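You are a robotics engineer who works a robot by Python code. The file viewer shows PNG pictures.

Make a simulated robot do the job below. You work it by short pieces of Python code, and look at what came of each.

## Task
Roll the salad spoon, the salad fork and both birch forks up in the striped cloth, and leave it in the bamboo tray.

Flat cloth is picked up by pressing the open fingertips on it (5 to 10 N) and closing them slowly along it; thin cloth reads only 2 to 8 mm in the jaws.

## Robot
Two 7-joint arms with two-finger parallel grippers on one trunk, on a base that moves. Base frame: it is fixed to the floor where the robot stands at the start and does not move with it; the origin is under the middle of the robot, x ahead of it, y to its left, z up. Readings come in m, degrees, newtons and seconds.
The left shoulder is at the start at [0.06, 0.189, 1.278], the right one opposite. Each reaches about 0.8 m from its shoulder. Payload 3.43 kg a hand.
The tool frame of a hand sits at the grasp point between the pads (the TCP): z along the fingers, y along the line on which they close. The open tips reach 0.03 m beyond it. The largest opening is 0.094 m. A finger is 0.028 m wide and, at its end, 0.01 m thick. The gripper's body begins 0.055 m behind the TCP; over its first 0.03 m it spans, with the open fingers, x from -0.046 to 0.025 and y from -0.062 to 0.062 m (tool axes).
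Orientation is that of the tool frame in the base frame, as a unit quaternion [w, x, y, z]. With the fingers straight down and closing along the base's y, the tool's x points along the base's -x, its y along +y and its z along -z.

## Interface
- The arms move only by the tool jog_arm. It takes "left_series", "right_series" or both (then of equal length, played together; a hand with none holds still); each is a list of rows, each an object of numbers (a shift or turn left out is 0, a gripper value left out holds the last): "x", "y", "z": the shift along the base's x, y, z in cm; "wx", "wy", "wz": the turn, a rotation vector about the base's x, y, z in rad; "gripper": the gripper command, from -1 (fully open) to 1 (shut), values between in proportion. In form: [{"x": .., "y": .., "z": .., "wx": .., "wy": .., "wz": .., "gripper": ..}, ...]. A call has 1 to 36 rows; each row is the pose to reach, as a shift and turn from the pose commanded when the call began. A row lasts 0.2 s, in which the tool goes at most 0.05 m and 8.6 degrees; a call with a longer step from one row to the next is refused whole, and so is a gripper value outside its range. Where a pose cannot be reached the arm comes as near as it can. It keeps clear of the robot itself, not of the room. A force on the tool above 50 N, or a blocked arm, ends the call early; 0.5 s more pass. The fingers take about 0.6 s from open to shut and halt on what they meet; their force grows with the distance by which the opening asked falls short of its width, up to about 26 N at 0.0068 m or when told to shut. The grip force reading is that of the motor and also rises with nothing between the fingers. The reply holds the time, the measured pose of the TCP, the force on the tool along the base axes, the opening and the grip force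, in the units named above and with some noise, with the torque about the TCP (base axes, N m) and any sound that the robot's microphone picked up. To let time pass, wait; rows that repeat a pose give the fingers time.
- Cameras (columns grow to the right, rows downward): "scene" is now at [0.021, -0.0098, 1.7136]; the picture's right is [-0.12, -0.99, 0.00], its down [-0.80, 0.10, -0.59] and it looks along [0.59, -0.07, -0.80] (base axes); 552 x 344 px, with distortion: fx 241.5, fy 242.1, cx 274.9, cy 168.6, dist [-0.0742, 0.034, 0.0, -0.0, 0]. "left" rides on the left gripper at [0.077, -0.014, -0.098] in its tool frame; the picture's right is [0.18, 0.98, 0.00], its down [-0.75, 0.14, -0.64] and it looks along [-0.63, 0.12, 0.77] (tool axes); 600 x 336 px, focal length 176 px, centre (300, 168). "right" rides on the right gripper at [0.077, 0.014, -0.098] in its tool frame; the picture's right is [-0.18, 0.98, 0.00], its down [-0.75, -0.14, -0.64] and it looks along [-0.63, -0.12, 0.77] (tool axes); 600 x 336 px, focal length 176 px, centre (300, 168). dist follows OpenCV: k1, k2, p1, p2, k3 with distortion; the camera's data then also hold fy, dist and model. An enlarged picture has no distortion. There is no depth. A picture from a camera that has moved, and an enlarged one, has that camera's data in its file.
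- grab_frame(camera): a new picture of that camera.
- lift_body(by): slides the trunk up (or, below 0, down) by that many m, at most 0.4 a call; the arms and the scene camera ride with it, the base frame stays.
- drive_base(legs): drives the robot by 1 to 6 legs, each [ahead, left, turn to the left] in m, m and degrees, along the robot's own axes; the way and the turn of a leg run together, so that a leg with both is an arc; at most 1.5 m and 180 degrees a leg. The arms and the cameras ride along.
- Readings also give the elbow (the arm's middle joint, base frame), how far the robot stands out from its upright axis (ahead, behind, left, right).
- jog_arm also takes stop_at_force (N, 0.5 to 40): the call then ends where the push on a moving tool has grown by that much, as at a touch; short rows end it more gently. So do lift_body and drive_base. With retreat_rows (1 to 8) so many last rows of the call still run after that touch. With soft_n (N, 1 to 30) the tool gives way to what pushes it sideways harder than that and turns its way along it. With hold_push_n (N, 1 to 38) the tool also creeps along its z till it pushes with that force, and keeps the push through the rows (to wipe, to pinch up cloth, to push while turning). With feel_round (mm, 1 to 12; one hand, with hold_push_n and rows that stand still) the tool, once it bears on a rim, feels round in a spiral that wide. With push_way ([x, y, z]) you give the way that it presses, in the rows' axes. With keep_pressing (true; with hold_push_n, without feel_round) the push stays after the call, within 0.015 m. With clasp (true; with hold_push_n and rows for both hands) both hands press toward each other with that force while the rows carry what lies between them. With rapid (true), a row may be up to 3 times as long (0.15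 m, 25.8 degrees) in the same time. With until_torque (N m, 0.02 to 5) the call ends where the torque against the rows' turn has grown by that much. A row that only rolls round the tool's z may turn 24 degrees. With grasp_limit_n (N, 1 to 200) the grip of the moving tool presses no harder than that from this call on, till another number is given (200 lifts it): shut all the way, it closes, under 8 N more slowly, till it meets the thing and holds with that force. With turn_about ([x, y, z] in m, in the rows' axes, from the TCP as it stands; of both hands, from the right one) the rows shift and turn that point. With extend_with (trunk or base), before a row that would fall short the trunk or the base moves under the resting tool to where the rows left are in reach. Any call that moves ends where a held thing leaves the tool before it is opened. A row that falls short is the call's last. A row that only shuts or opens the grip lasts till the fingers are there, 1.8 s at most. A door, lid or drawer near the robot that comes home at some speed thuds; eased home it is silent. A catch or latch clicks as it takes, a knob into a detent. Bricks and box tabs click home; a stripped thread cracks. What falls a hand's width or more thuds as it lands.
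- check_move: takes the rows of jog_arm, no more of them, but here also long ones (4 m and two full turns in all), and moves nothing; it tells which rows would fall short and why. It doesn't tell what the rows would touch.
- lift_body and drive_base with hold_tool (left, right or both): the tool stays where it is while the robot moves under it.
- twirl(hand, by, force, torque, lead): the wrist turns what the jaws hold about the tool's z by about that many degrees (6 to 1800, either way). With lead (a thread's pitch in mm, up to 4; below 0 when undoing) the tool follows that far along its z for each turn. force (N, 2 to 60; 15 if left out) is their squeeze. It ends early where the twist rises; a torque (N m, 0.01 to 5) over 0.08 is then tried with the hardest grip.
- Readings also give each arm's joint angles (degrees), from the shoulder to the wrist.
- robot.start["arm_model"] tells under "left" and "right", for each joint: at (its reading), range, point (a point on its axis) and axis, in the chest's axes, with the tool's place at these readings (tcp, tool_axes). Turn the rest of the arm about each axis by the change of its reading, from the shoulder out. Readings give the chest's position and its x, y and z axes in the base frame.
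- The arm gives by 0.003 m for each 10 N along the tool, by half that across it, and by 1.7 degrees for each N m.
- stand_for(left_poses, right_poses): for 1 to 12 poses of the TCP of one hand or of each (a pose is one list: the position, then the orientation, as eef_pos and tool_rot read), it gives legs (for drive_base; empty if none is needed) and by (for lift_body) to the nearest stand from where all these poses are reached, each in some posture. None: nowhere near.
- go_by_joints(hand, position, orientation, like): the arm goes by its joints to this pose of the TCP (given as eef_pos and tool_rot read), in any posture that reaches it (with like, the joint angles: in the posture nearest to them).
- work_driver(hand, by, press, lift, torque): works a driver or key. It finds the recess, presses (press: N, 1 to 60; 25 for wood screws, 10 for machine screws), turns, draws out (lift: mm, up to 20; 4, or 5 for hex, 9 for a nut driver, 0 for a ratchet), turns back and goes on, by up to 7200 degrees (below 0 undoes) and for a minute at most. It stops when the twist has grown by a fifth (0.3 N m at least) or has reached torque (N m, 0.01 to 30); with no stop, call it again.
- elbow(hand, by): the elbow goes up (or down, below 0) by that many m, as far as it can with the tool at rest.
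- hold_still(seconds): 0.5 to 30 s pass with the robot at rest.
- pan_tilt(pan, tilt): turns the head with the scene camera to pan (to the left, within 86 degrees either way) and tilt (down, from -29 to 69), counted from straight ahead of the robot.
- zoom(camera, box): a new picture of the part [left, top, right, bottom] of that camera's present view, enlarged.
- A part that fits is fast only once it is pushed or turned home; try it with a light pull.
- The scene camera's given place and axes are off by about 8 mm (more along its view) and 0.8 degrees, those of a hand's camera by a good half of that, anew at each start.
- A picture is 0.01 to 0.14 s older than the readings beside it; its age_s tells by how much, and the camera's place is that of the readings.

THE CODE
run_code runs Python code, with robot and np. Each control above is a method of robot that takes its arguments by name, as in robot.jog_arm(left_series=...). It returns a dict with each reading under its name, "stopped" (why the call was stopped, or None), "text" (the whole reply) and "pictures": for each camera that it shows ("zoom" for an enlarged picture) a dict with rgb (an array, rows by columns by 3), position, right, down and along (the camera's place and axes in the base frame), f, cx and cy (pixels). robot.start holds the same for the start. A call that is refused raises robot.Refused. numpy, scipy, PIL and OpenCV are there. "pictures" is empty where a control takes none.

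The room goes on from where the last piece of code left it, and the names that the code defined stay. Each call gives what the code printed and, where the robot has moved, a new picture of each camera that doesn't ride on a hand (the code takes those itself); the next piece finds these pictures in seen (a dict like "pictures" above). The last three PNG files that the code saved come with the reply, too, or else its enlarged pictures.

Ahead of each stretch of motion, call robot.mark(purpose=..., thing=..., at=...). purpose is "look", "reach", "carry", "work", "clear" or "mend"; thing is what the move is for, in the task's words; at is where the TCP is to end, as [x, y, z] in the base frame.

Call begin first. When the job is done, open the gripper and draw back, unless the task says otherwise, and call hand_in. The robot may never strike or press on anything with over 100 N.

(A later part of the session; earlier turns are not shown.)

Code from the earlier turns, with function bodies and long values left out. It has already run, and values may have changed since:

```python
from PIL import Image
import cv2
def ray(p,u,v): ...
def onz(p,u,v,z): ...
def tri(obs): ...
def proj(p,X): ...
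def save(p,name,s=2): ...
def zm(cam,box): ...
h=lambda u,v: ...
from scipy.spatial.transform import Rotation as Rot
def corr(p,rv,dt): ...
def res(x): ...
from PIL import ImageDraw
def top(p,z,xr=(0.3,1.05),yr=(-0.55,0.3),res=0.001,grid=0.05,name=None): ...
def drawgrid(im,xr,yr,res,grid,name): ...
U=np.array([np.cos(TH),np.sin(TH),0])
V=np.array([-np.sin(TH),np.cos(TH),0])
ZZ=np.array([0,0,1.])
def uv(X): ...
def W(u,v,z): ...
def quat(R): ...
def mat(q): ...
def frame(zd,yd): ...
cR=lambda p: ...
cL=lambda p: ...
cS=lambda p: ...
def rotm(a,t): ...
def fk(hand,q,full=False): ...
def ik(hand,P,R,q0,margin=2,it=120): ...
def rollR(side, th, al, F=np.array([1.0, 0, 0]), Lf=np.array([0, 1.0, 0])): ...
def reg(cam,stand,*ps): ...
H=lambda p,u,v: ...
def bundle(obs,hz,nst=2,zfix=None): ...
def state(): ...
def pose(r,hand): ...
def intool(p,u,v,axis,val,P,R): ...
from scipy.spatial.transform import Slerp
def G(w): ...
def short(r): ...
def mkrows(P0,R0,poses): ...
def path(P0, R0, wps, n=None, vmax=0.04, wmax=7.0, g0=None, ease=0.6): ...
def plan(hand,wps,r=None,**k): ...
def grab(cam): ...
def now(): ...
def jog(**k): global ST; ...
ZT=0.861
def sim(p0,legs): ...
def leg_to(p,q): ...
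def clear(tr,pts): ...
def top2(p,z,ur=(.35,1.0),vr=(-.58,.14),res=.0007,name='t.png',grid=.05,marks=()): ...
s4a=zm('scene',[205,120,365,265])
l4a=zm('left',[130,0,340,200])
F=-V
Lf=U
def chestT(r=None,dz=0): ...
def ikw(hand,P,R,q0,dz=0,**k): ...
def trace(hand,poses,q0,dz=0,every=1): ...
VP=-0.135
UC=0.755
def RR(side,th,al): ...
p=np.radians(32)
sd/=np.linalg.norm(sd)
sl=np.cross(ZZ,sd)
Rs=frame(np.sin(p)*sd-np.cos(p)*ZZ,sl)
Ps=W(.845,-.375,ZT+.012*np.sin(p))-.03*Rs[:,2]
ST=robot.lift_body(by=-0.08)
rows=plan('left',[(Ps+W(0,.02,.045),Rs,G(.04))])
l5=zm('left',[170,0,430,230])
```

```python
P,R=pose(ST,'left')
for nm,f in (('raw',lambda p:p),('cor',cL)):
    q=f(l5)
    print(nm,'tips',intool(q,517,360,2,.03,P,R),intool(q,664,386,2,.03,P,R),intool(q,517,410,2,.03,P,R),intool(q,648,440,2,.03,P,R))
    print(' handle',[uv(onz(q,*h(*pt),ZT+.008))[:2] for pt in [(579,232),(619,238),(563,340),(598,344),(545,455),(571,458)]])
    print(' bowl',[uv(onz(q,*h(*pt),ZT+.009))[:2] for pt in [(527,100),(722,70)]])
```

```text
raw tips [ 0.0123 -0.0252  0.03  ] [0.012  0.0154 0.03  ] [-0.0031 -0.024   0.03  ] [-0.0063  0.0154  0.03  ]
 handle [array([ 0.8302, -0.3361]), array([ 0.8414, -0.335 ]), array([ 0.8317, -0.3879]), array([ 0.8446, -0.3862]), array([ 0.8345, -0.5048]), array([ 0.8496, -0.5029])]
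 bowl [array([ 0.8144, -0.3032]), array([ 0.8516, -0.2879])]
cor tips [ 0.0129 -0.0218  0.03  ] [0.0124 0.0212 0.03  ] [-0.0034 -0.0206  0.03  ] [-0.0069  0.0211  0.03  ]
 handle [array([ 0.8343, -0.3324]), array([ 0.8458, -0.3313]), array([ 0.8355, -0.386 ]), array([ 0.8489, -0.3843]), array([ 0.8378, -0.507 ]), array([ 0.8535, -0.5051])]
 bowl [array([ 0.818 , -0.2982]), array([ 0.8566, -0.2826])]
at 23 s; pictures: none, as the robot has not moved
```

```python
sd=W(.0057,-.174,0);sd/=np.linalg.norm(sd);sl=np.cross(ZZ,sd)
Rs=frame(np.sin(p)*sd-np.cos(p)*ZZ,sl);Ps=W(.8418,-.379,ZT+.012*np.sin(p))-.03*Rs[:,2]
jog(left_series=plan('left',[(Ps+.008*ZZ,Rs,G(.034))],vmax=.02))
jog(left_series=plan('left',[(Ps-.006*ZZ,Rs,G(.034))],n=6,ease=0),stop_at_force=3)
P,R=pose(ST,'left');print('corner',uv(P+R@np.array([.012,0,.03])))
if ST['stopped']:
    jog(left_series=mkrows(P,R,[(P+.0004*ZZ,R,G(w)) for w in(.024,.012,0,0)]),grasp_limit_n=22)
save(zm('left',[170,0,430,230]),'a.png')
```

```text
t=24.6 stopped=None
left uvz=[ 0.843  -0.3633  0.9014] F=[0.0, -1.1, -0.1] T=[0.0, 0.01, 0.0] w=0.0337 gf=0.0 q=[-12, 81, 4, 39, -16, 25, 26]
right uvz=[ 0.4434 -0.1265  0.9387] F=[-0.1, 0.4, 0.1] T=[-0.02, -0.03, -0.02] w=0.0125 gf=18.6 q=[14, 44, 17, 90, -20, 29, 6]
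left joints allow a turn about the tool's z of: [190.0, -150.0]
t=26.2 stopped=stopped in row 6 (left hand): the force on the tool changed by as much as was asked; the commanded pose now lies on the row's line, as far along as the tool got
left uvz=[ 0.8419 -0.3621  0.893 ] F=[-0.9, -0.2, 0.3] T=[-0.03, 0.03, 0.0] w=0.0340 gf=0.1 q=[-12, 83, 3, 38, -16, 25, 26]
right uvz=[ 0.4436 -0.1268  0.9383] F=[-0.2, -0.3, 0.3] T=[0.02, -0.01, 0.05] w=0.0125 gf=18.6 q=[14, 44, 17, 90, -20, 29, 6]
left joints allow a turn about the tool's z of: [190.0, -150.0]
stopped in row 6 (left hand): the force on the tool changed by as much as was asked; the commanded pose now lies on the row's line, as far along as the tool got
corner [ 0.8421 -0.3678  0.8612]
t=27.6 stopped=None
left uvz=[ 0.8417 -0.3625  0.893 ] F=[0.0, -0.1, -0.5] T=[-0.07, 0.0, 0.0] w=0.0119 gf=19.3 q=[-12, 84, 3, 37, -16, 26, 26]
right uvz=[ 0.4438 -0.1269  0.9383] F=[-0.7, -0.3, -1.2] T=[0.02, -0.02, 0.03] w=0.0125 gf=18.8 q=[14, 44, 17, 90, -20, 29, 6]
left joints allow a turn about the tool's z of: [190.0, -150.0]
at 28 s; pictures: scene, a.png
```

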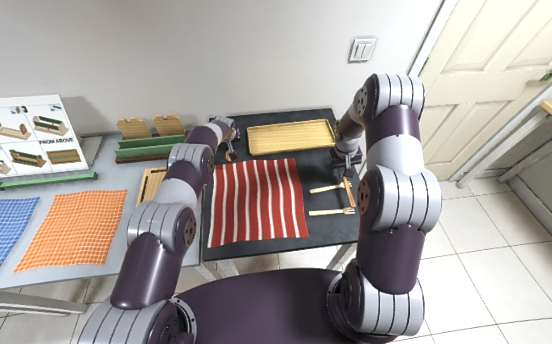

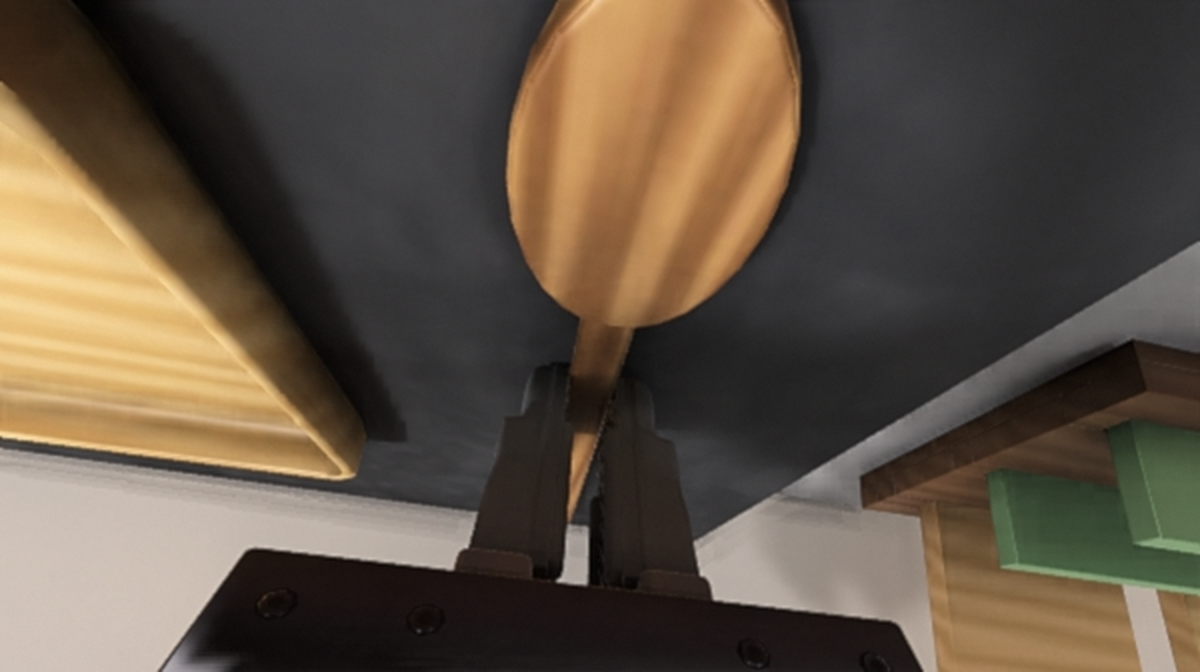

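```python
UC=0.752
P,R=pose(ST,'left');tipz=(P+.03*R[:,2])[2]
Rp=RR('left',0,32);Pp=W(UC+.010,VP,tipz)-.03*Rp[:,2]
Rm=Slerp([0,1],Rot.from_matrix([R,Rp]))
robot.mark(purpose='carry',thing='salad spoon',at=[float(a) for a in Pp])
rows=plan('left',[(P+W(0,.02,.05),R,None),(W(.815,-.235,.965),Rm(.4).as_matrix(),None),(Pp+.045*ZZ,Rm(.95).as_matrix(),None),(Pp+.012*ZZ,Rp,None)],vmax=.03)
print(len(rows),robot.check_move(left_series=rows)['text'])
jog(left_series=rows)
l6=grab('left');save(l6,'l.png');s6=zm('scene',[195,130,335,260]);save(s6,'s.png');top2(cS(s6),ZT+.02,ur=(.55,.95),vr=(-.32,.1),res=.0006);
```

```text
18 every row is in reach
t=31.6 stopped=None
left uvz=[ 0.779  -0.1351  0.9026] F=[-0.3, 0.2, -0.3] T=[0.02, 0.02, 0.03] w=0.0119 gf=19.4 q=[-9, 36, 62, 46, 49, 44, -121]
right uvz=[ 0.444  -0.1271  0.9382] F=[-0.6, -1.0, -0.4] T=[0.04, -0.01, 0.04] w=0.0125 gf=17.8 q=[14, 44, 17, 90, -20, 29, 6]
left joints allow a turn about the tool's z of: [60.0, -310.0]
at 32 s; pictures: scene, l.png, s.png, t.png
```

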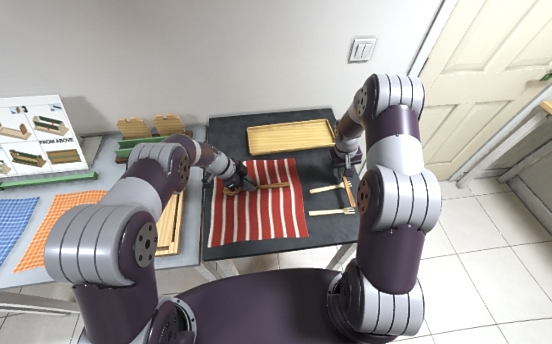

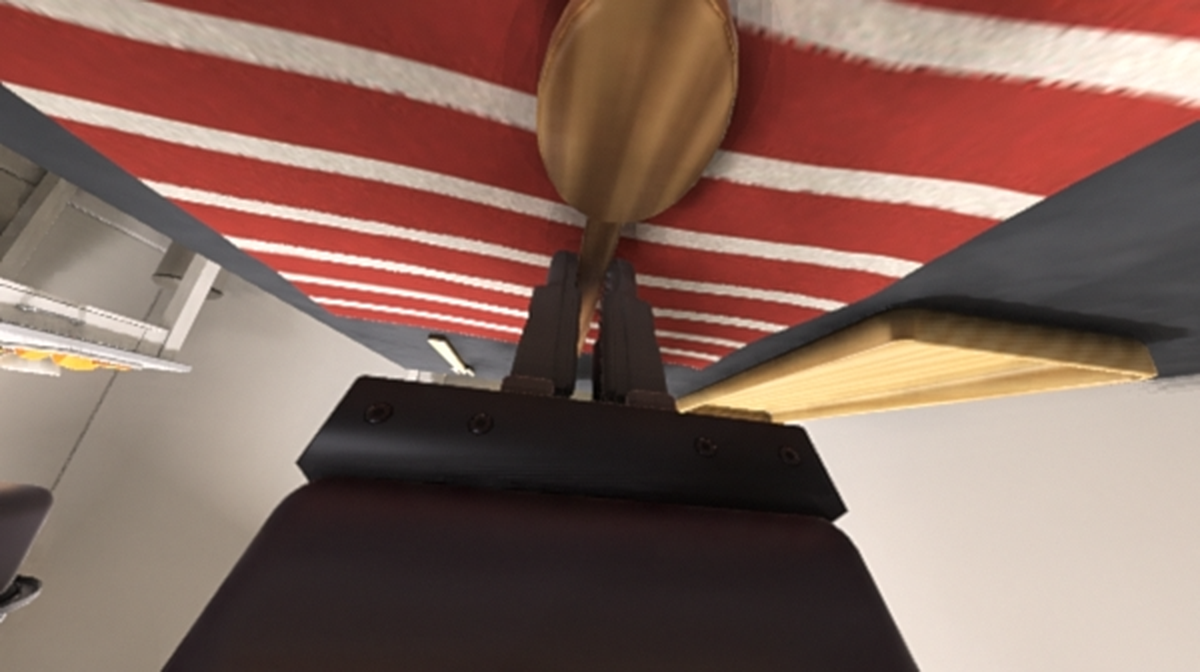

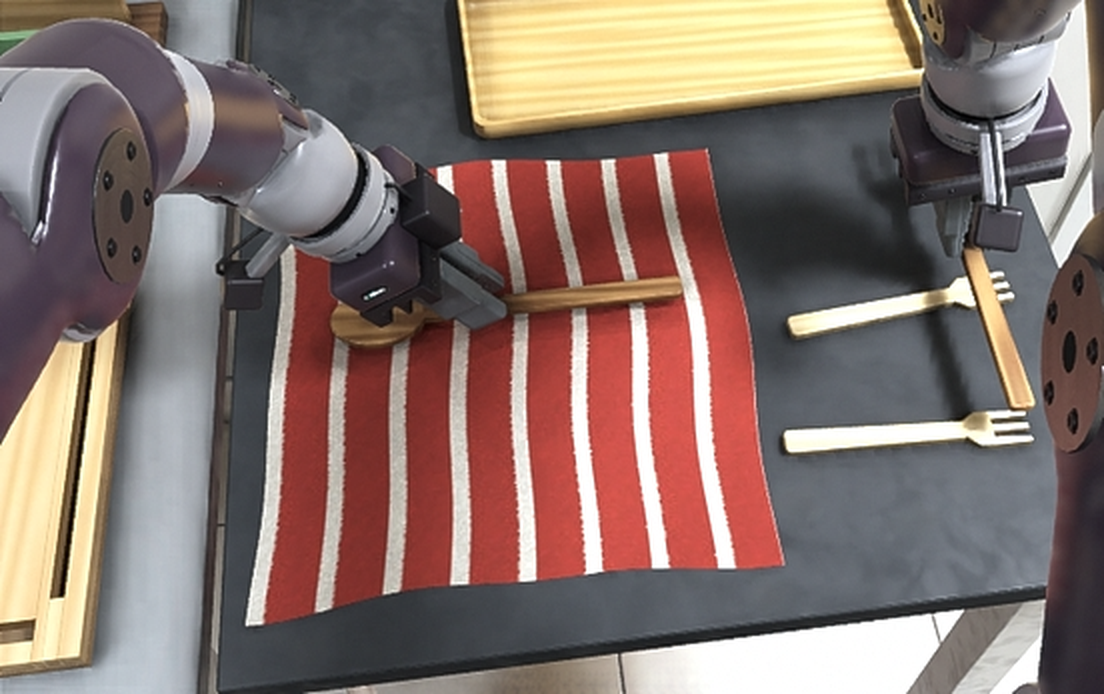

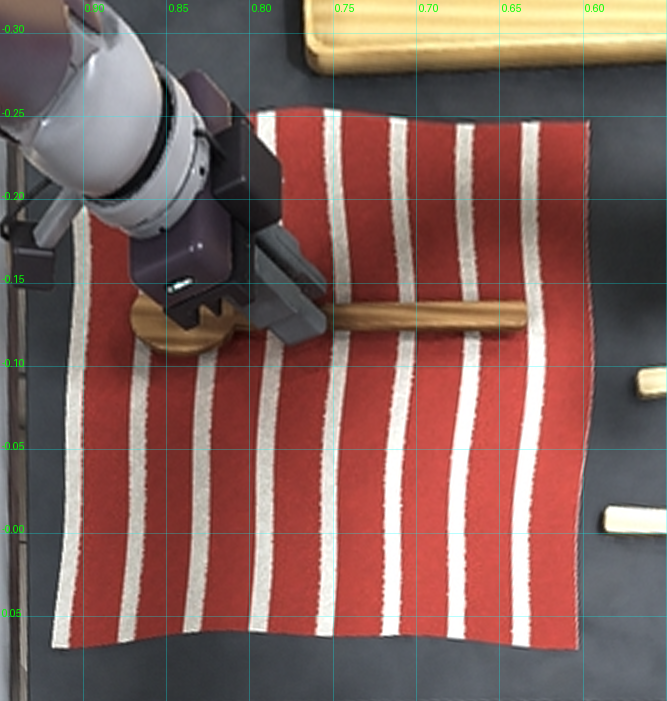

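```python
jog(left_series=plan('left',[(Pp-.002*ZZ,Rp,None)],n=5,ease=0),stop_at_force=2.5)
P,R=pose(ST,'left');print('corner',uv(P+R@np.array([.012,0,.03])))
robot.mark(purpose='clear',thing='salad spoon',at=[float(a) for a in W(.93,-.17,1.0)])
ps=[(P+.0008*ZZ,R,G(.02)),(P+.0015*ZZ,R,G(.028))]+path(P+.0015*ZZ,R,[(P+W(.012,0,.04),R,G(.028)),(W(.93,-.17,1.0),RR('left',0,25),G(.036))],g0=G(.028))
jog(left_series=mkrows(P,R,ps))
s7=zm('scene',[195,130,335,260]);save(s7,'s.png');top2(cS(s7),ZT+.011,ur=(.55,.95),vr=(-.32,.1),res=.0006);
l7=zm('left',[150,0,450,200]);save(l7,'l.png')
```

```text
t=33.2 stopped=stopped in row 5 (left hand): the force on the tool changed by as much as was asked; the commanded pose now lies on the row's line, as far along as the tool got
left uvz=[ 0.7771 -0.1348  0.8936] F=[0.6, 0.6, 0.2] T=[-0.03, 0.01, 0.01] w=0.0119 gf=19.9 q=[-9, 37, 61, 45, 50, 44, -121]
right uvz=[ 0.4438 -0.127   0.9382] F=[0.4, -0.6, -0.2] T=[-0.03, 0.03, -0.01] w=0.0125 gf=18.3 q=[14, 44, 17, 90, -20, 29, 6]
left joints allow a turn about the tool's z of: [60.0, -310.0]
stopped in row 5 (left hand): the force on the tool changed by as much as was asked; the commanded pose now lies on the row's line, as far along as the tool got
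corner [ 0.7713 -0.1347  0.8618]
t=37.2 stopped=None
left uvz=[ 0.9301 -0.1698  0.9977] F=[-0.3, 0.4, 0.1] T=[-0.01, 0.02, 0.0] w=0.0360 gf=0.0 q=[7, 33, 42, 58, 30, 56, -117]
right uvz=[ 0.4446 -0.1265  0.9392] F=[-1.2, -0.5, -0.7] T=[0.05, -0.01, 0.0] w=0.0125 gf=18.3 q=[14, 42, 20, 88, -20, 29, 6]
left joints allow a turn about the tool's z of: [50.0, -290.0]
at 37 s; pictures: scene, s.png, t.png, l.png
```

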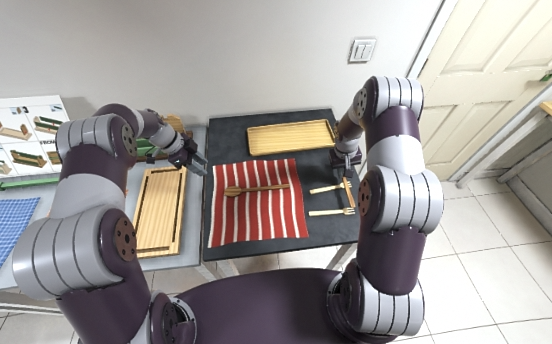

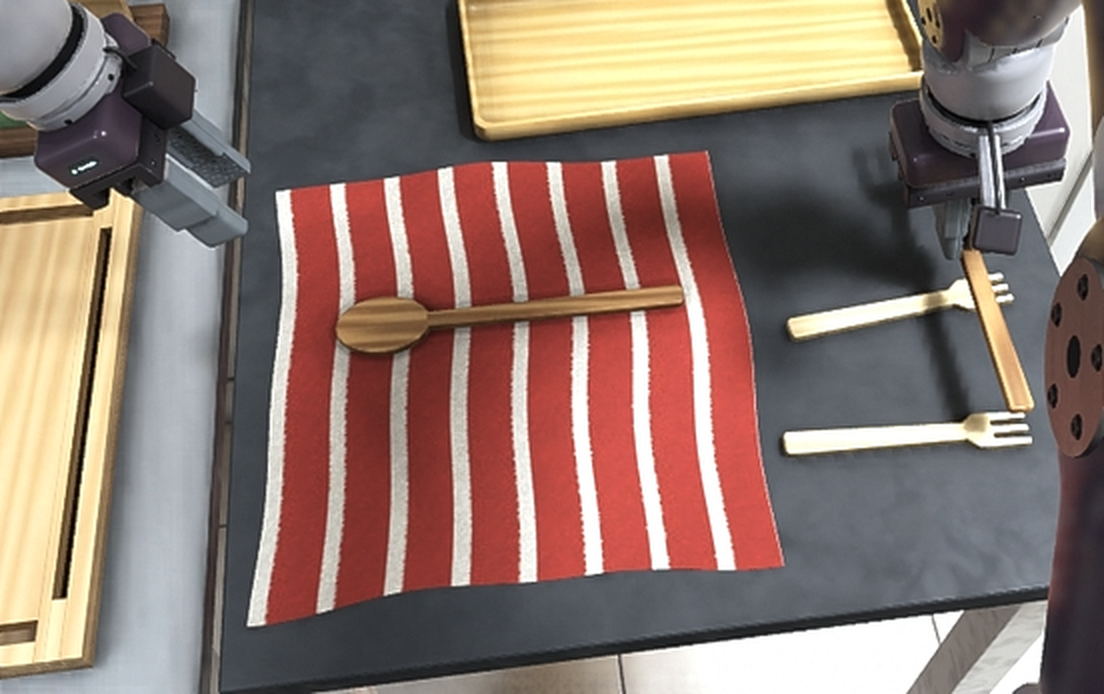

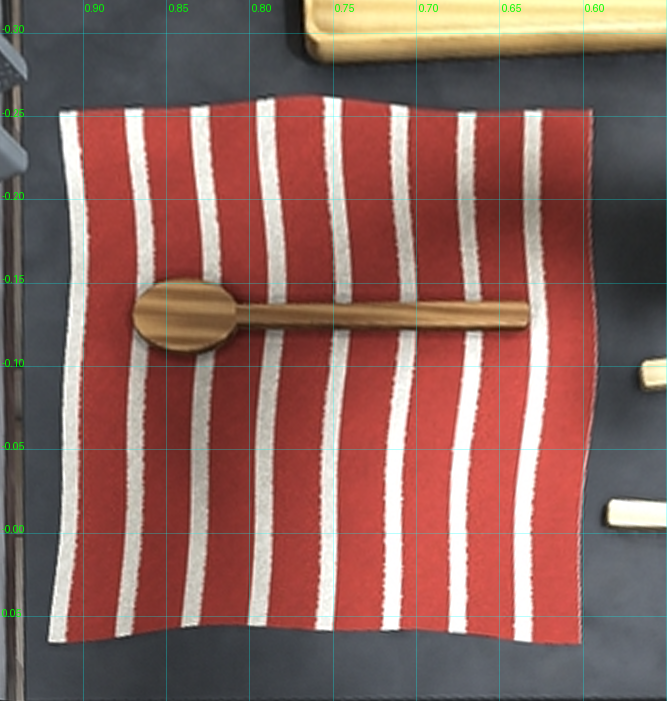

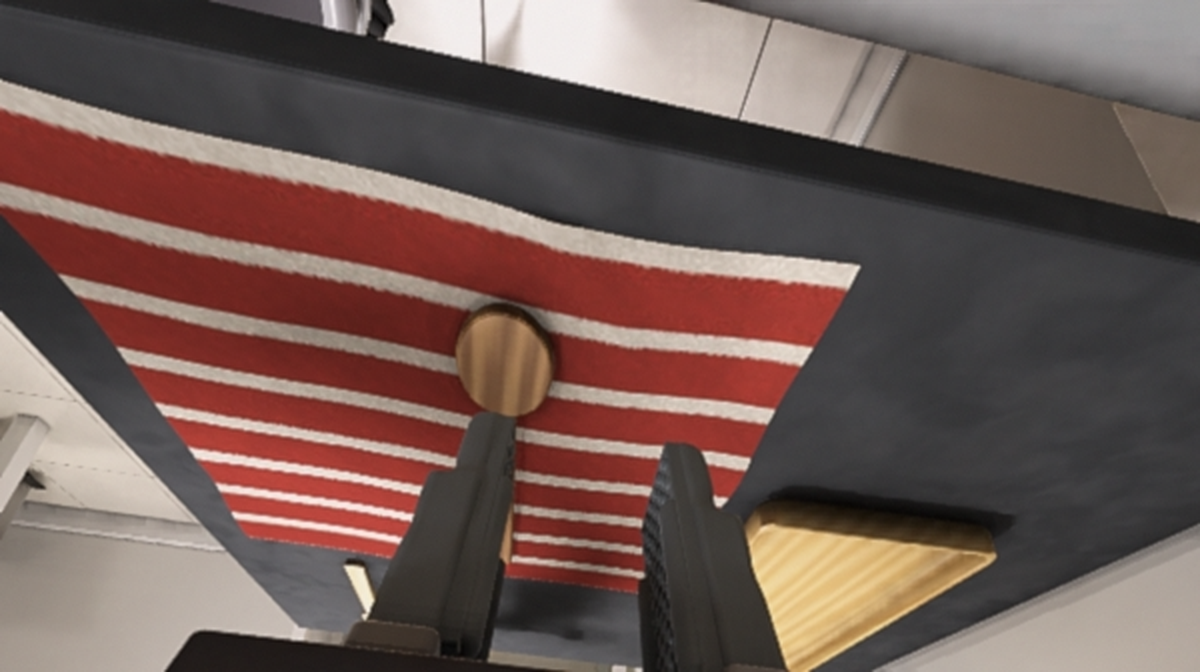

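```python
P,R=pose(ST,'right')
Rf=frame(-ZZ,-V);Pf=W(UC-.004,VP,.8765+.03)
Rm=Slerp([0,1],Rot.from_matrix([R,Rf]))
robot.mark(purpose='carry',thing='salad fork',at=[float(a) for a in Pf])
rows=plan('right',[(W(.58,-.13,.965),Rm(.5).as_matrix(),None),(Pf+W(-.02,0,.04),Rm(.97).as_matrix(),None),(Pf+.018*ZZ,Rf,None)],vmax=.035)
print(len(rows),robot.check_move(right_series=rows)['text'])
jog(right_series=rows)
s8=zm('scene',[210,160,310,220]);save(s8,'s.png')
l8=zm('left',[220,50,360,190]);save(l8,'l.png');r8=grab('right');save(r8,'r.png')
```

```text
16 every row is in reach
t=41.5 stopped=None
left uvz=[ 0.9309 -0.1702  0.9984] F=[-0.1, -1.3, -0.4] T=[0.0, 0.0, 0.01] w=0.0360 gf=0.0 q=[7, 33, 42, 58, 30, 56, -117]
right uvz=[ 0.7472 -0.1367  0.9225] F=[0.3, -0.6, 0.4] T=[-0.01, -0.01, 0.01] w=0.0125 gf=18.7 q=[-21, 48, 20, 77, 0, 35, 112]
right joints allow a turn about the tool's z of: [60.0, -280.0]
at 42 s; pictures: scene, s.png, l.png, r.png
```

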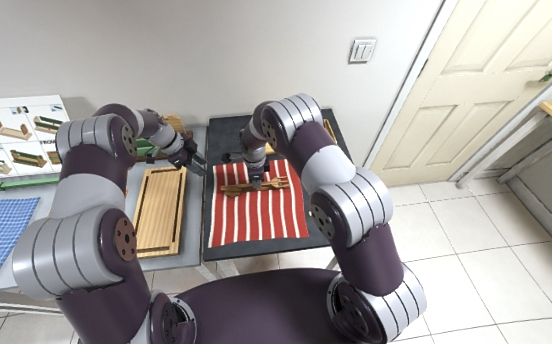

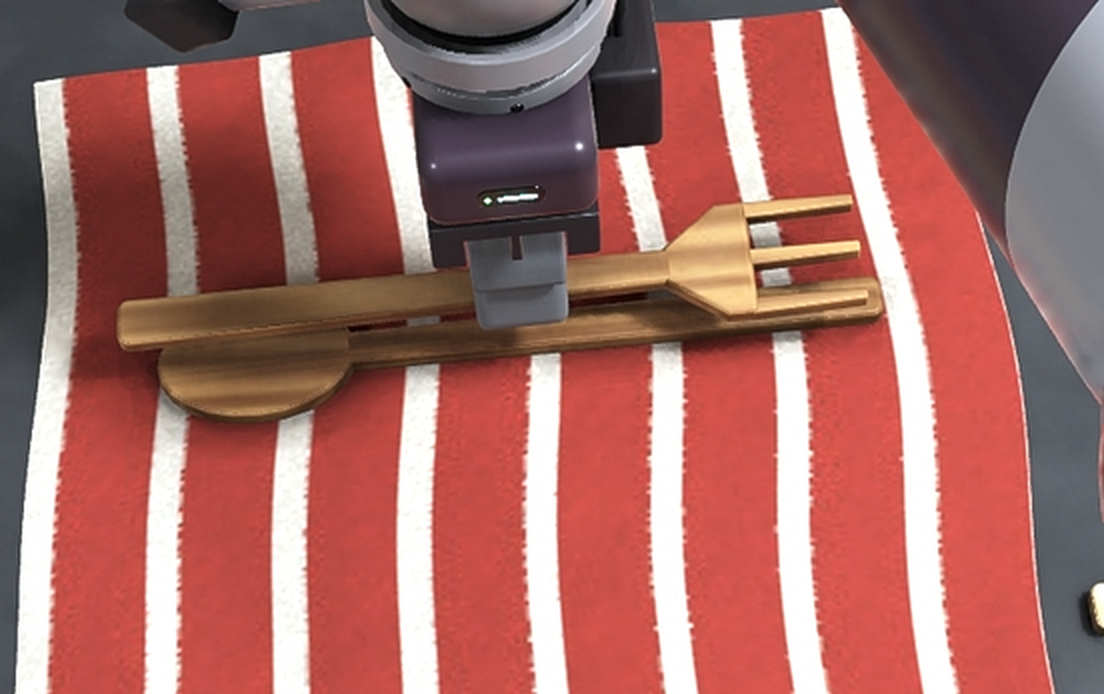

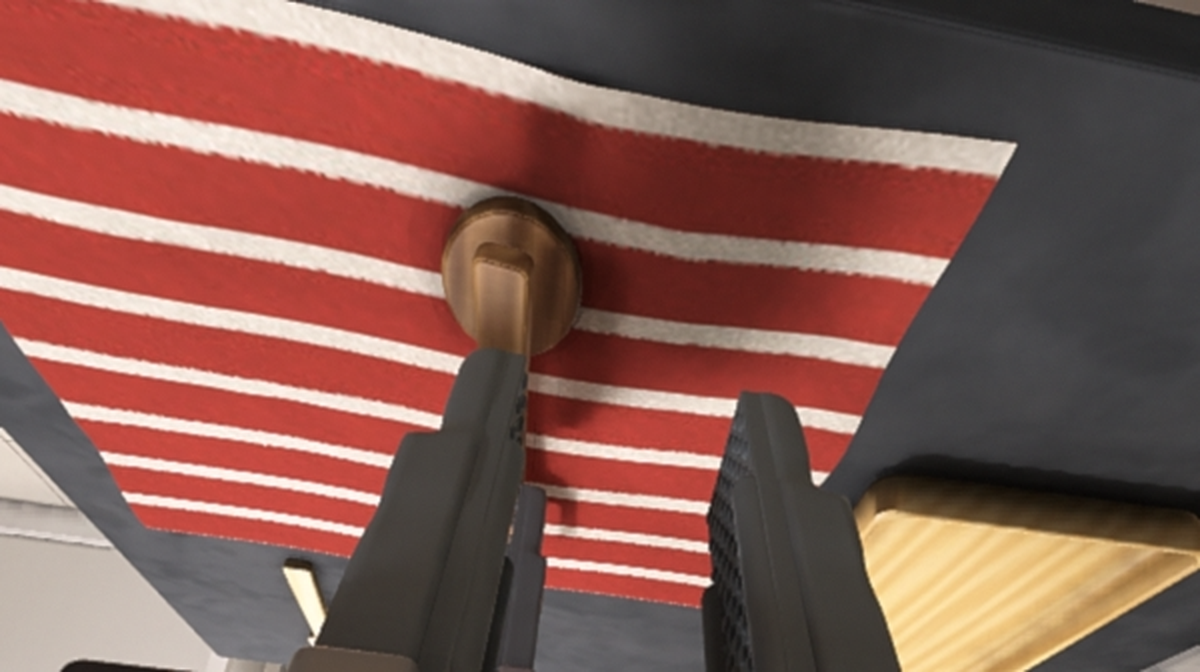

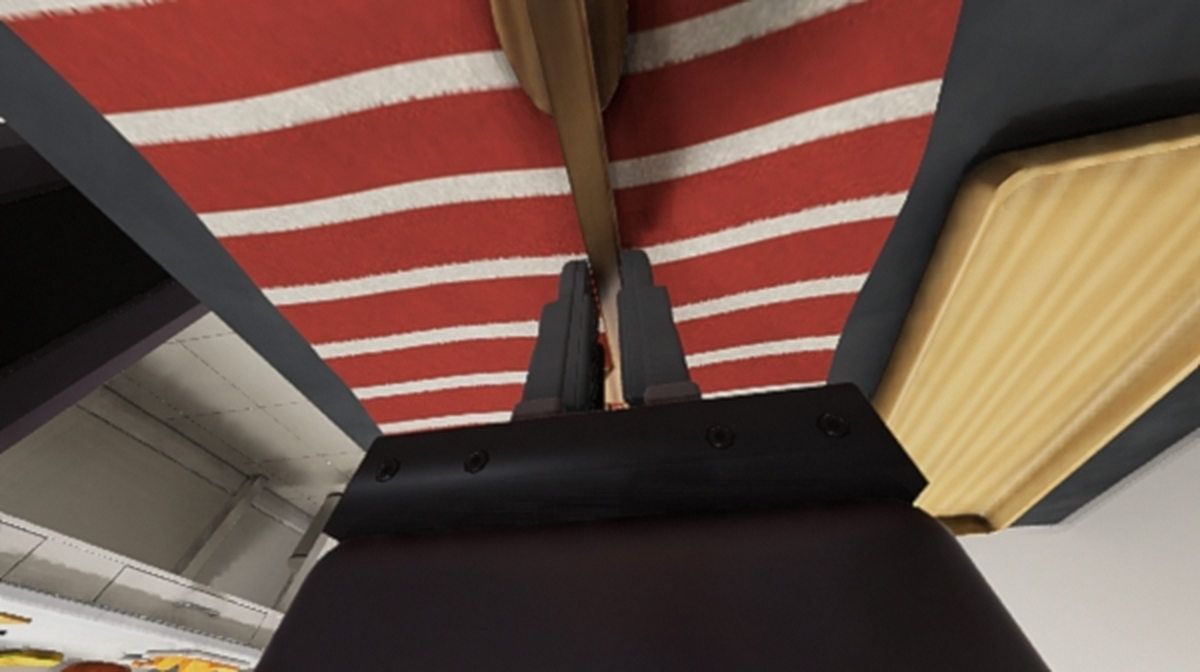

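```python
q=cS(s8)
print('fork',[uv(onz(q,*h(*pt),.896))[:2] for pt in [(118,322),(668,263),(860,245),(745,205),(755,308)]])
print('spoon',[uv(onz(q,*h(*pt),.871))[:2] for pt in [(158,372),(350,346),(882,294)]])
X,e=tri([(cS(s8),*h(118,322)),(cL(l8),*h(503,260))]);print(uv(X),e)
q=cR(r8);print('bowl',[uv(onz(q,*h(*pt),.871))[:2] for pt in [(492,10),(627,20)]],'handle',[uv(onz(q,*h(*pt),.896))[:2] for pt in [(528,3),(582,3),(585,250),(614,250)]])
```

```text
fork [array([ 0.8792, -0.1348]), array([ 0.7029, -0.1368]), array([ 0.64  , -0.1365]), array([ 0.6752, -0.1564]), array([ 0.677 , -0.1166])]
spoon [array([ 0.8706, -0.13  ]), array([ 0.8083, -0.1327]), array([ 0.632 , -0.1324])]
[ 0.8791 -0.1353  0.8958] [0.0004, 0.0004]
bowl [array([ 0.838 , -0.1137]), array([ 0.8281, -0.1554])] handle [array([ 0.8351, -0.1291]), array([ 0.8326, -0.143 ]), array([ 0.7645, -0.1295]), array([ 0.7626, -0.1405])]
at 42 s; pictures: none, as the robot has not moved
```

```python
P,R=pose(ST,'right');Pq=P+W(-.008,.002,0)
ps=[(P+(Pq-P)*a-dz*ZZ,Rf,None) for a,dz in[(.5,.004),(1,.008),(1,.011),(1,.014),(1,.017),(1,.02),(1,.023)]]
jog(right_series=mkrows(P,R,ps),stop_at_force=2.2)
s9=zm('scene',[210,160,310,220]);save(s9,'s.png');save(zm('left',[220,50,360,190]),'l.png')
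```

```text
t=43.7 stopped=stopped in row 7 (right hand): the force on the tool changed by as much as was asked; the commanded pose now lies on the row's line, as far along as the tool got
left uvz=[ 0.9309 -0.1702  0.9984] F=[-0.1, 0.1, -0.4] T=[0.02, 0.04, 0.02] w=0.0360 gf=0.2 q=[7, 33, 42, 58, 30, 56, -117]
right uvz=[ 0.7374 -0.1326  0.9031] F=[-0.1, 0.3, 0.1] T=[-0.02, 0.03, 0.03] w=0.0125 gf=18.8 q=[-20, 49, 22, 77, 0, 31, 112]
right joints allow a turn about the tool's z of: [60.0, -280.0]
stopped in row 7 (right hand): the force on the tool changed by as much as was asked; the commanded pose now lies on the row's line, as far along as the tool got
at 44 s; pictures: scene, s.png, l.png
```

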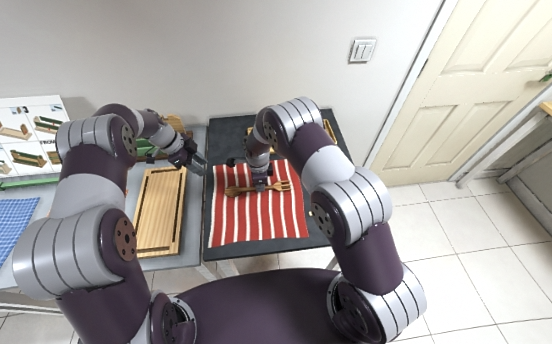

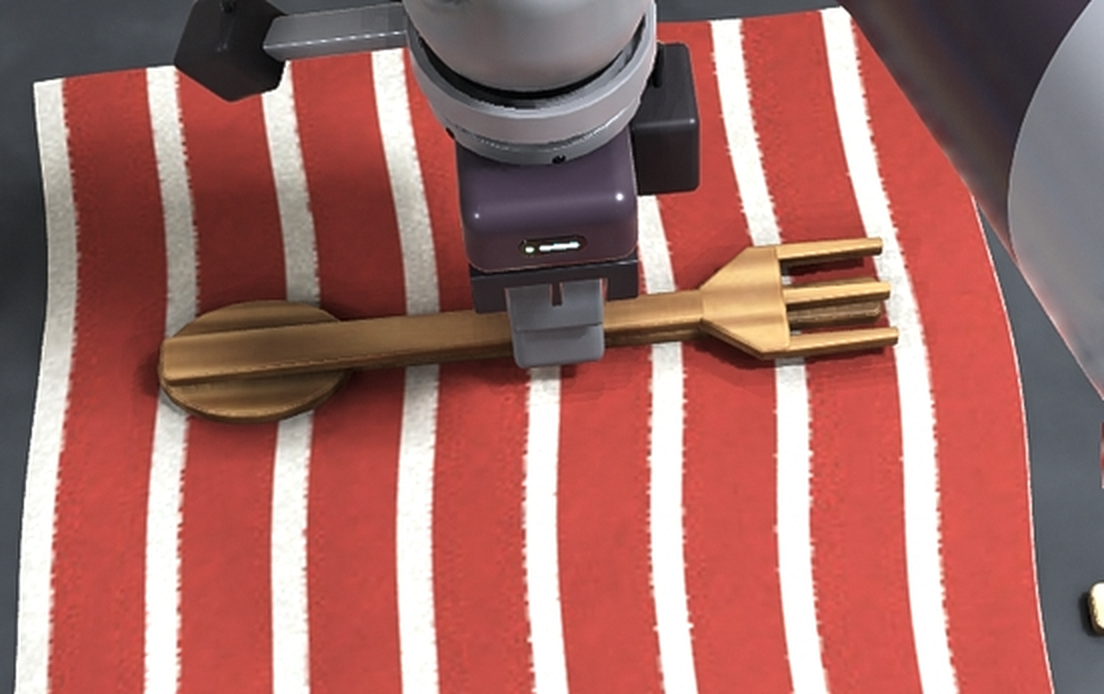

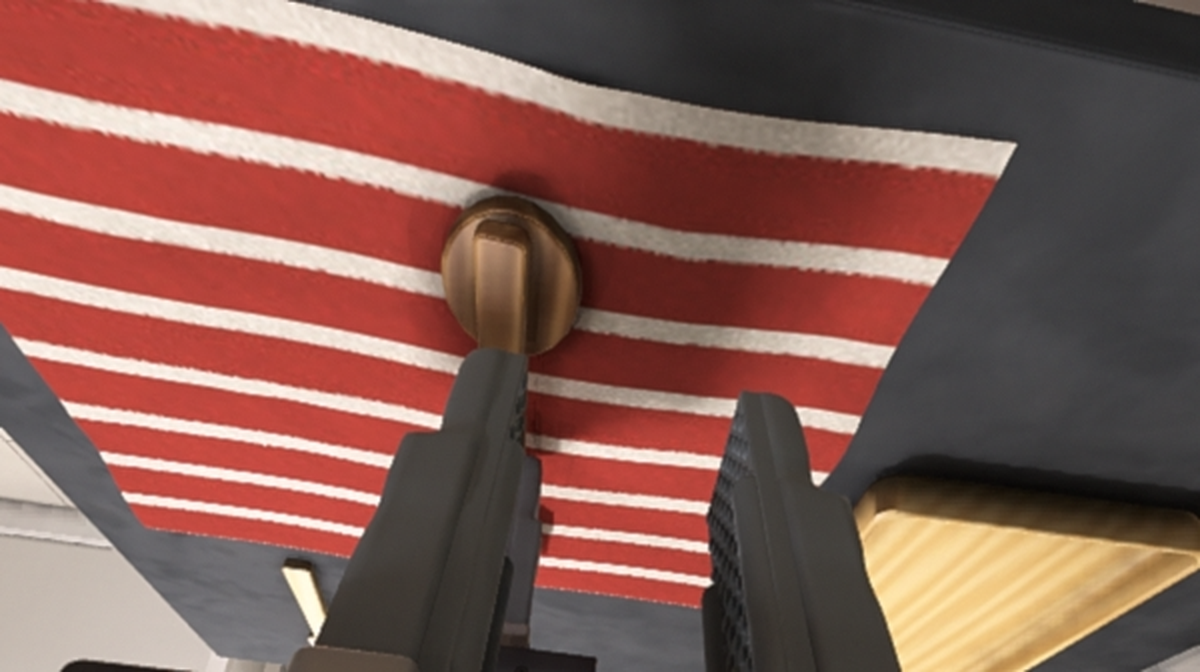

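```python
P,R=pose(ST,'right')
def Rdir(d):
    d=np.array(d,float);d/=np.linalg.norm(d);return frame(-ZZ,np.cross(-ZZ,d))
Rb=Rdir(W(.158,.0155,0));Pb=W(.483,-.1055,ZT+.03)
robot.mark(purpose='reach',thing='birch fork',at=[float(a) for a in Pb])
ps=[(P,R,G(.018)),(P,R,G(.028))]+path(P,R,[(P+.035*ZZ,R,G(.032)),(W(.60,-.12,.965),Rb,G(.036)),(Pb+.04*ZZ,Rb,G(.036))],g0=G(.028))
jog(right_series=mkrows(P,R,ps))
s10=zm('scene',[210,160,310,220]);save(s10,'s.png');r10=zm('right',[170,0,430,230]);save(r10,'r.png')
```

```text
t=47.8 stopped=None
left uvz=[ 0.9306 -0.1686  0.9983] F=[0.2, 0.0, 0.2] T=[0.01, 0.01, 0.0] w=0.0360 gf=0.0 q=[7, 33, 42, 58, 30, 56, -117]
right uvz=[ 0.4844 -0.1036  0.9337] F=[0.4, -0.4, -0.2] T=[0.0, -0.03, -0.03] w=0.0354 gf=0.1 q=[14, 37, 27, 90, 1, 26, 71]
right joints allow a turn about the tool's z of: [100.0, -240.0]
at 48 s; pictures: scene, s.png, r.png
```

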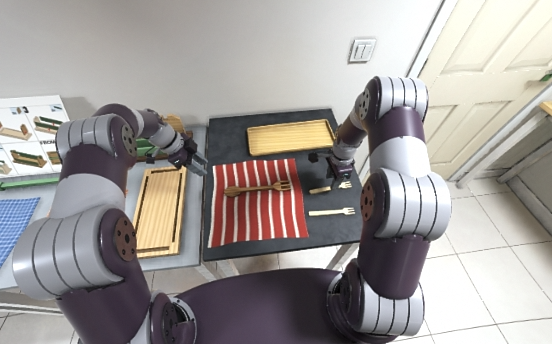

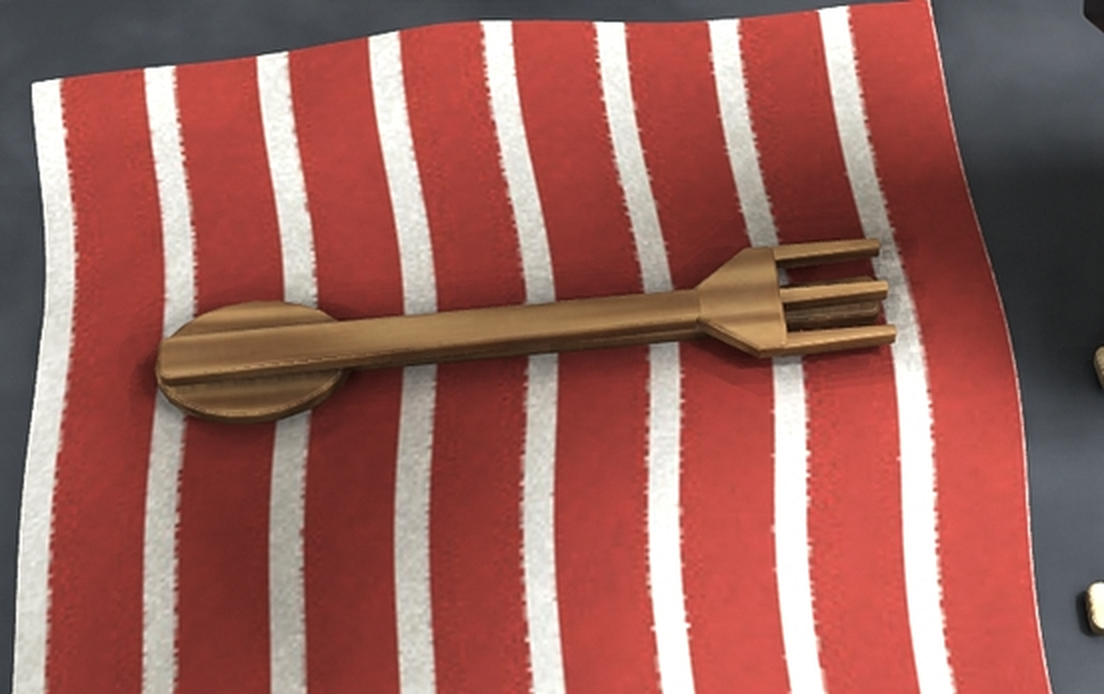

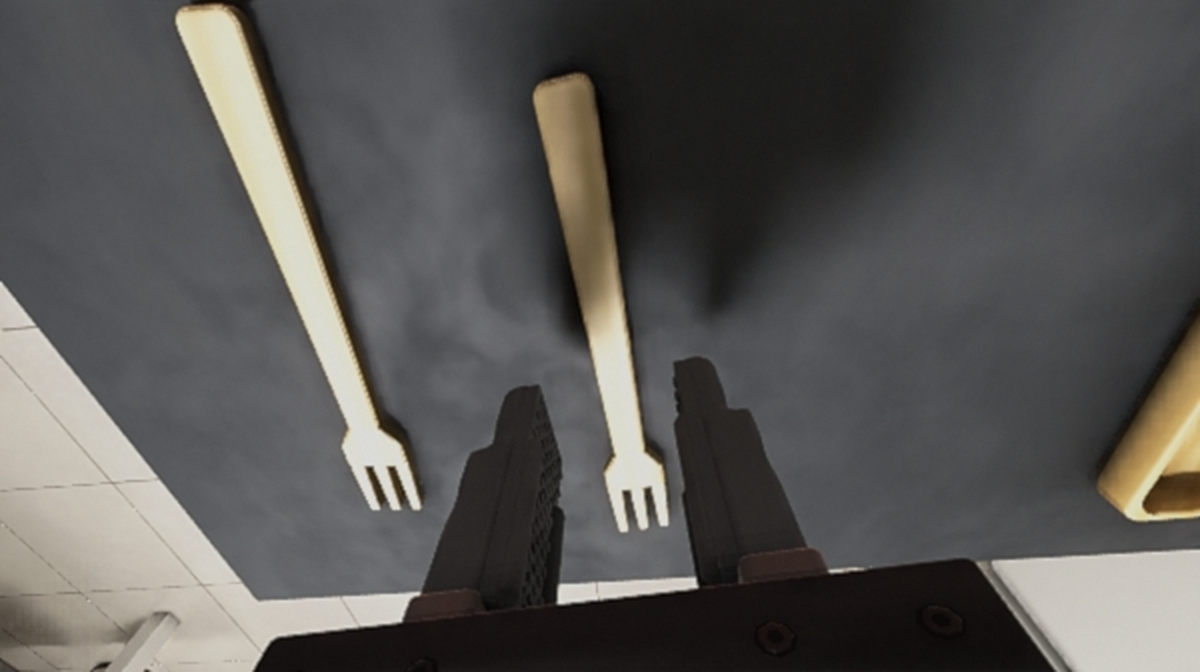

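```python
q=cR(r10);zb_=ZT+.007
e2,t2=onz(q,*h(562,80),zb_),onz(q,*h(643,528),zb_);e1,t1=onz(q,*h(204,10),zb_),onz(q,*h(396,508),zb_)
print(uv(e2),uv(t2),np.linalg.norm(e2-t2),uv(e1),uv(t1),np.linalg.norm(e1-t1))
Rb=Rdir(e2-t2);Pb=(e2+t2)/2;Pb[2]=ZT+.03+.0012
jog(right_series=plan('right',[(Pb+.012*ZZ,Rb,G(.034)),(Pb,Rb,G(.032))],vmax=.015))
P,R=pose(ST,'right')
if abs(ST['right_ft_force'][2])<6:
    jog(right_series=mkrows(P,R,[(Pb,Rb,G(w)) for w in(.022,.01,0)]),grasp_limit_n=15)
if .008<ST['right_grip_width']<.018:
    P,R=pose(ST,'right');Pf=W(UC-.001,-.1335,.908+.004)
    robot.mark(purpose='carry',thing='birch fork',at=[float(a) for a in Pf])
    jog(right_series=plan('right',[(P+W(.015,0,.04),R,None),(W(.66,-.125,.96),Rf,None),(Pf+W(-.005,0,.03),Rf,None),(Pf+.01*ZZ,Rf,None)],vmax=.04))
    s11=zm('scene',[210,160,310,220]);save(s11,'s.png');r11=zm('right',[170,0,430,230]);save(r11,'r.png')
```

```text
[ 0.5587 -0.098   0.868 ] [ 0.4021 -0.1136  0.868 ] 0.15737204028446578 [ 0.5785 -0.015   0.868 ] [ 0.4219 -0.0083  0.868 ] 0.15677461263245296
t=49.3 stopped=None
left uvz=[ 0.9306 -0.1686  0.9983] F=[-0.2, -0.3, -0.6] T=[-0.02, -0.01, -0.03] w=0.0360 gf=0.0 q=[7, 33, 42, 58, 30, 56, -117]
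right uvz=[ 0.4801 -0.1088  0.8908] F=[0.7, -1.0, 0.4] T=[-0.04, -0.01, -0.02] w=0.0318 gf=0.1 q=[14, 44, 28, 86, 0, 23, 71]
right joints allow a turn about the tool's z of: [100.0, -240.0]
t=51.0 stopped=None
left uvz=[ 0.9307 -0.1686  0.9983] F=[0.5, 0.1, 0.5] T=[0.03, 0.01, 0.04] w=0.0360 gf=0.0 q=[7, 33, 42, 58, 30, 56, -117]
right uvz=[ 0.4817 -0.1048  0.8933] F=[0.2, 0.1, 0.0] T=[0.01, -0.01, -0.01] w=0.0125 gf=15.3 q=[14, 43, 28, 86, 0, 22, 72]
right joints allow a turn about the tool's z of: [100.0, -240.0]
t=54.1 stopped=None
left uvz=[ 0.9303 -0.1697  0.9978] F=[-0.7, 0.5, -2.0] T=[0.01, -0.02, -0.01] w=0.0360 gf=0.1 q=[7, 33, 42, 58, 30, 56, -117]
right uvz=[ 0.748  -0.1345  0.9206] F=[0.1, 0.0, -0.8] T=[-0.02, -0.04, 0.02] w=0.0125 gf=15.4 q=[-21, 47, 22, 76, 0, 34, 112]
right joints allow a turn about the tool's z of: [60.0, -280.0]
at 54 s; pictures: scene, s.png, r.png
```

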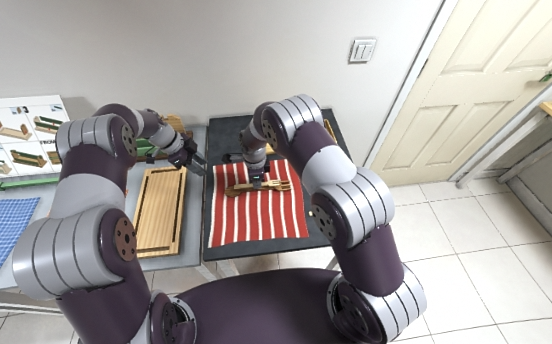

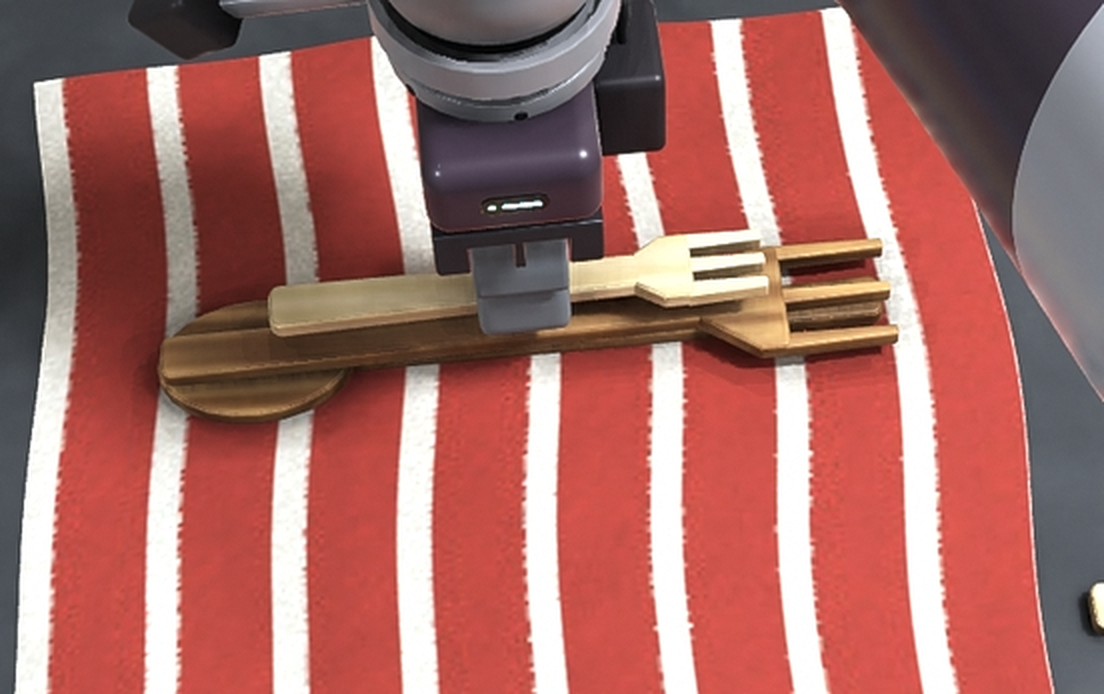

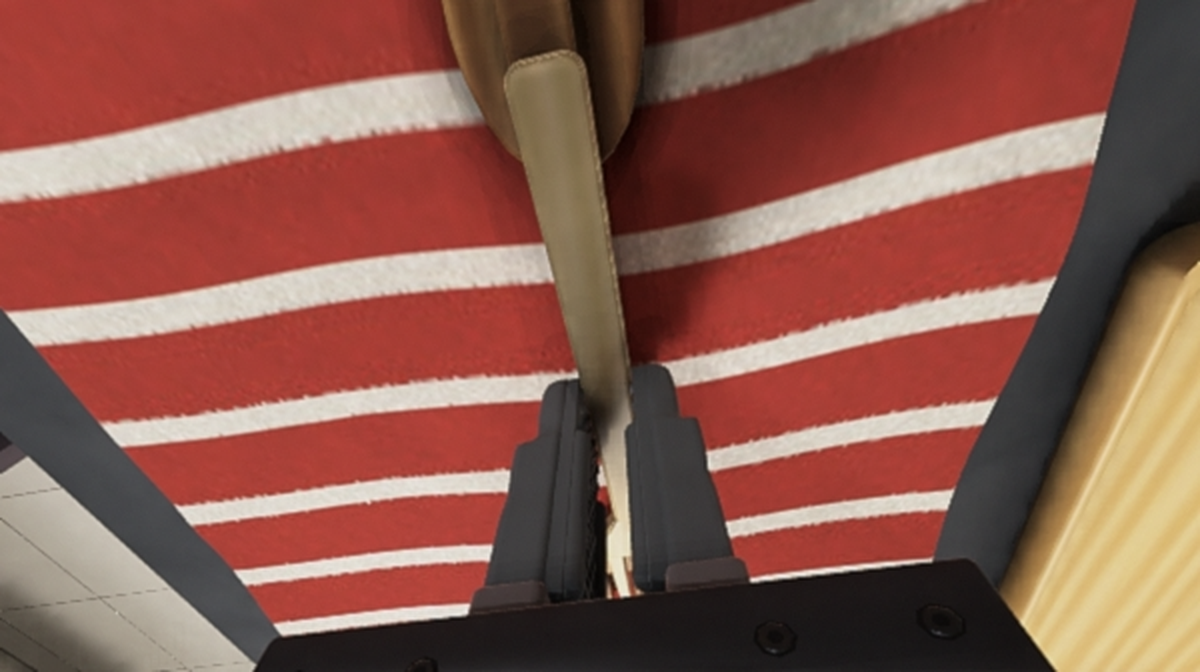

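```python
q=cR(r11)
bv=uv(onz(q,*h(545,75),.896));sv=uv(onz(q,*h(535,10),.879));print(bv,sv)
q=cS(s11);print([uv(onz(q,*h(*pt),.896))[:2] for pt in [(270,308),(638,266),(763,258)]],[uv(onz(q,*h(*pt),.879))[:2] for pt in [(162,357),(700,305),(888,289)]])
P,R=pose(ST,'right');dv=float(np.clip(sv[1]-bv[1],-.003,.003))
ps=[(P+W(0,dv*a,-dz),Rf,None) for a,dz in[(.5,.003),(1,.006),(1,.009),(1,.012),(1,.015)]]
jog(right_series=mkrows(P,R,ps),stop_at_force=2.2)
save(zm('scene',[210,160,310,220]),'s.png');save(zm('left',[220,50,360,190]),'l.png')
```

```text
[ 0.8227 -0.1327  0.896 ] [ 0.8332 -0.1316  0.879 ]
[array([ 0.831 , -0.1345]), array([ 0.7125, -0.1368]), array([ 0.6719, -0.1352])] [array([ 0.868 , -0.1307]), array([ 0.6931, -0.1302]), array([ 0.6308, -0.1292])]
t=55.9 stopped=stopped in row 5 (right hand): the force on the tool changed by as much as was asked; the commanded pose now lies on the row's line, as far along as the tool got
left uvz=[ 0.9305 -0.1697  0.9978] F=[-0.5, -0.5, 0.3] T=[0.02, 0.02, -0.02] w=0.0360 gf=0.0 q=[7, 33, 42, 58, 30, 56, -117]
right uvz=[ 0.75   -0.1316  0.9085] F=[0.5, 0.6, 0.5] T=[-0.01, 0.0, -0.02] w=0.0125 gf=15.4 q=[-22, 49, 22, 75, 0, 33, 113]
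right joints allow a turn about the tool's z of: [60.0, -280.0]
stopped in row 5 (right hand): the force on the tool changed by as much as was asked; the commanded pose now lies on the row's line, as far along as the tool got
at 56 s; pictures: scene, s.png, l.png
```

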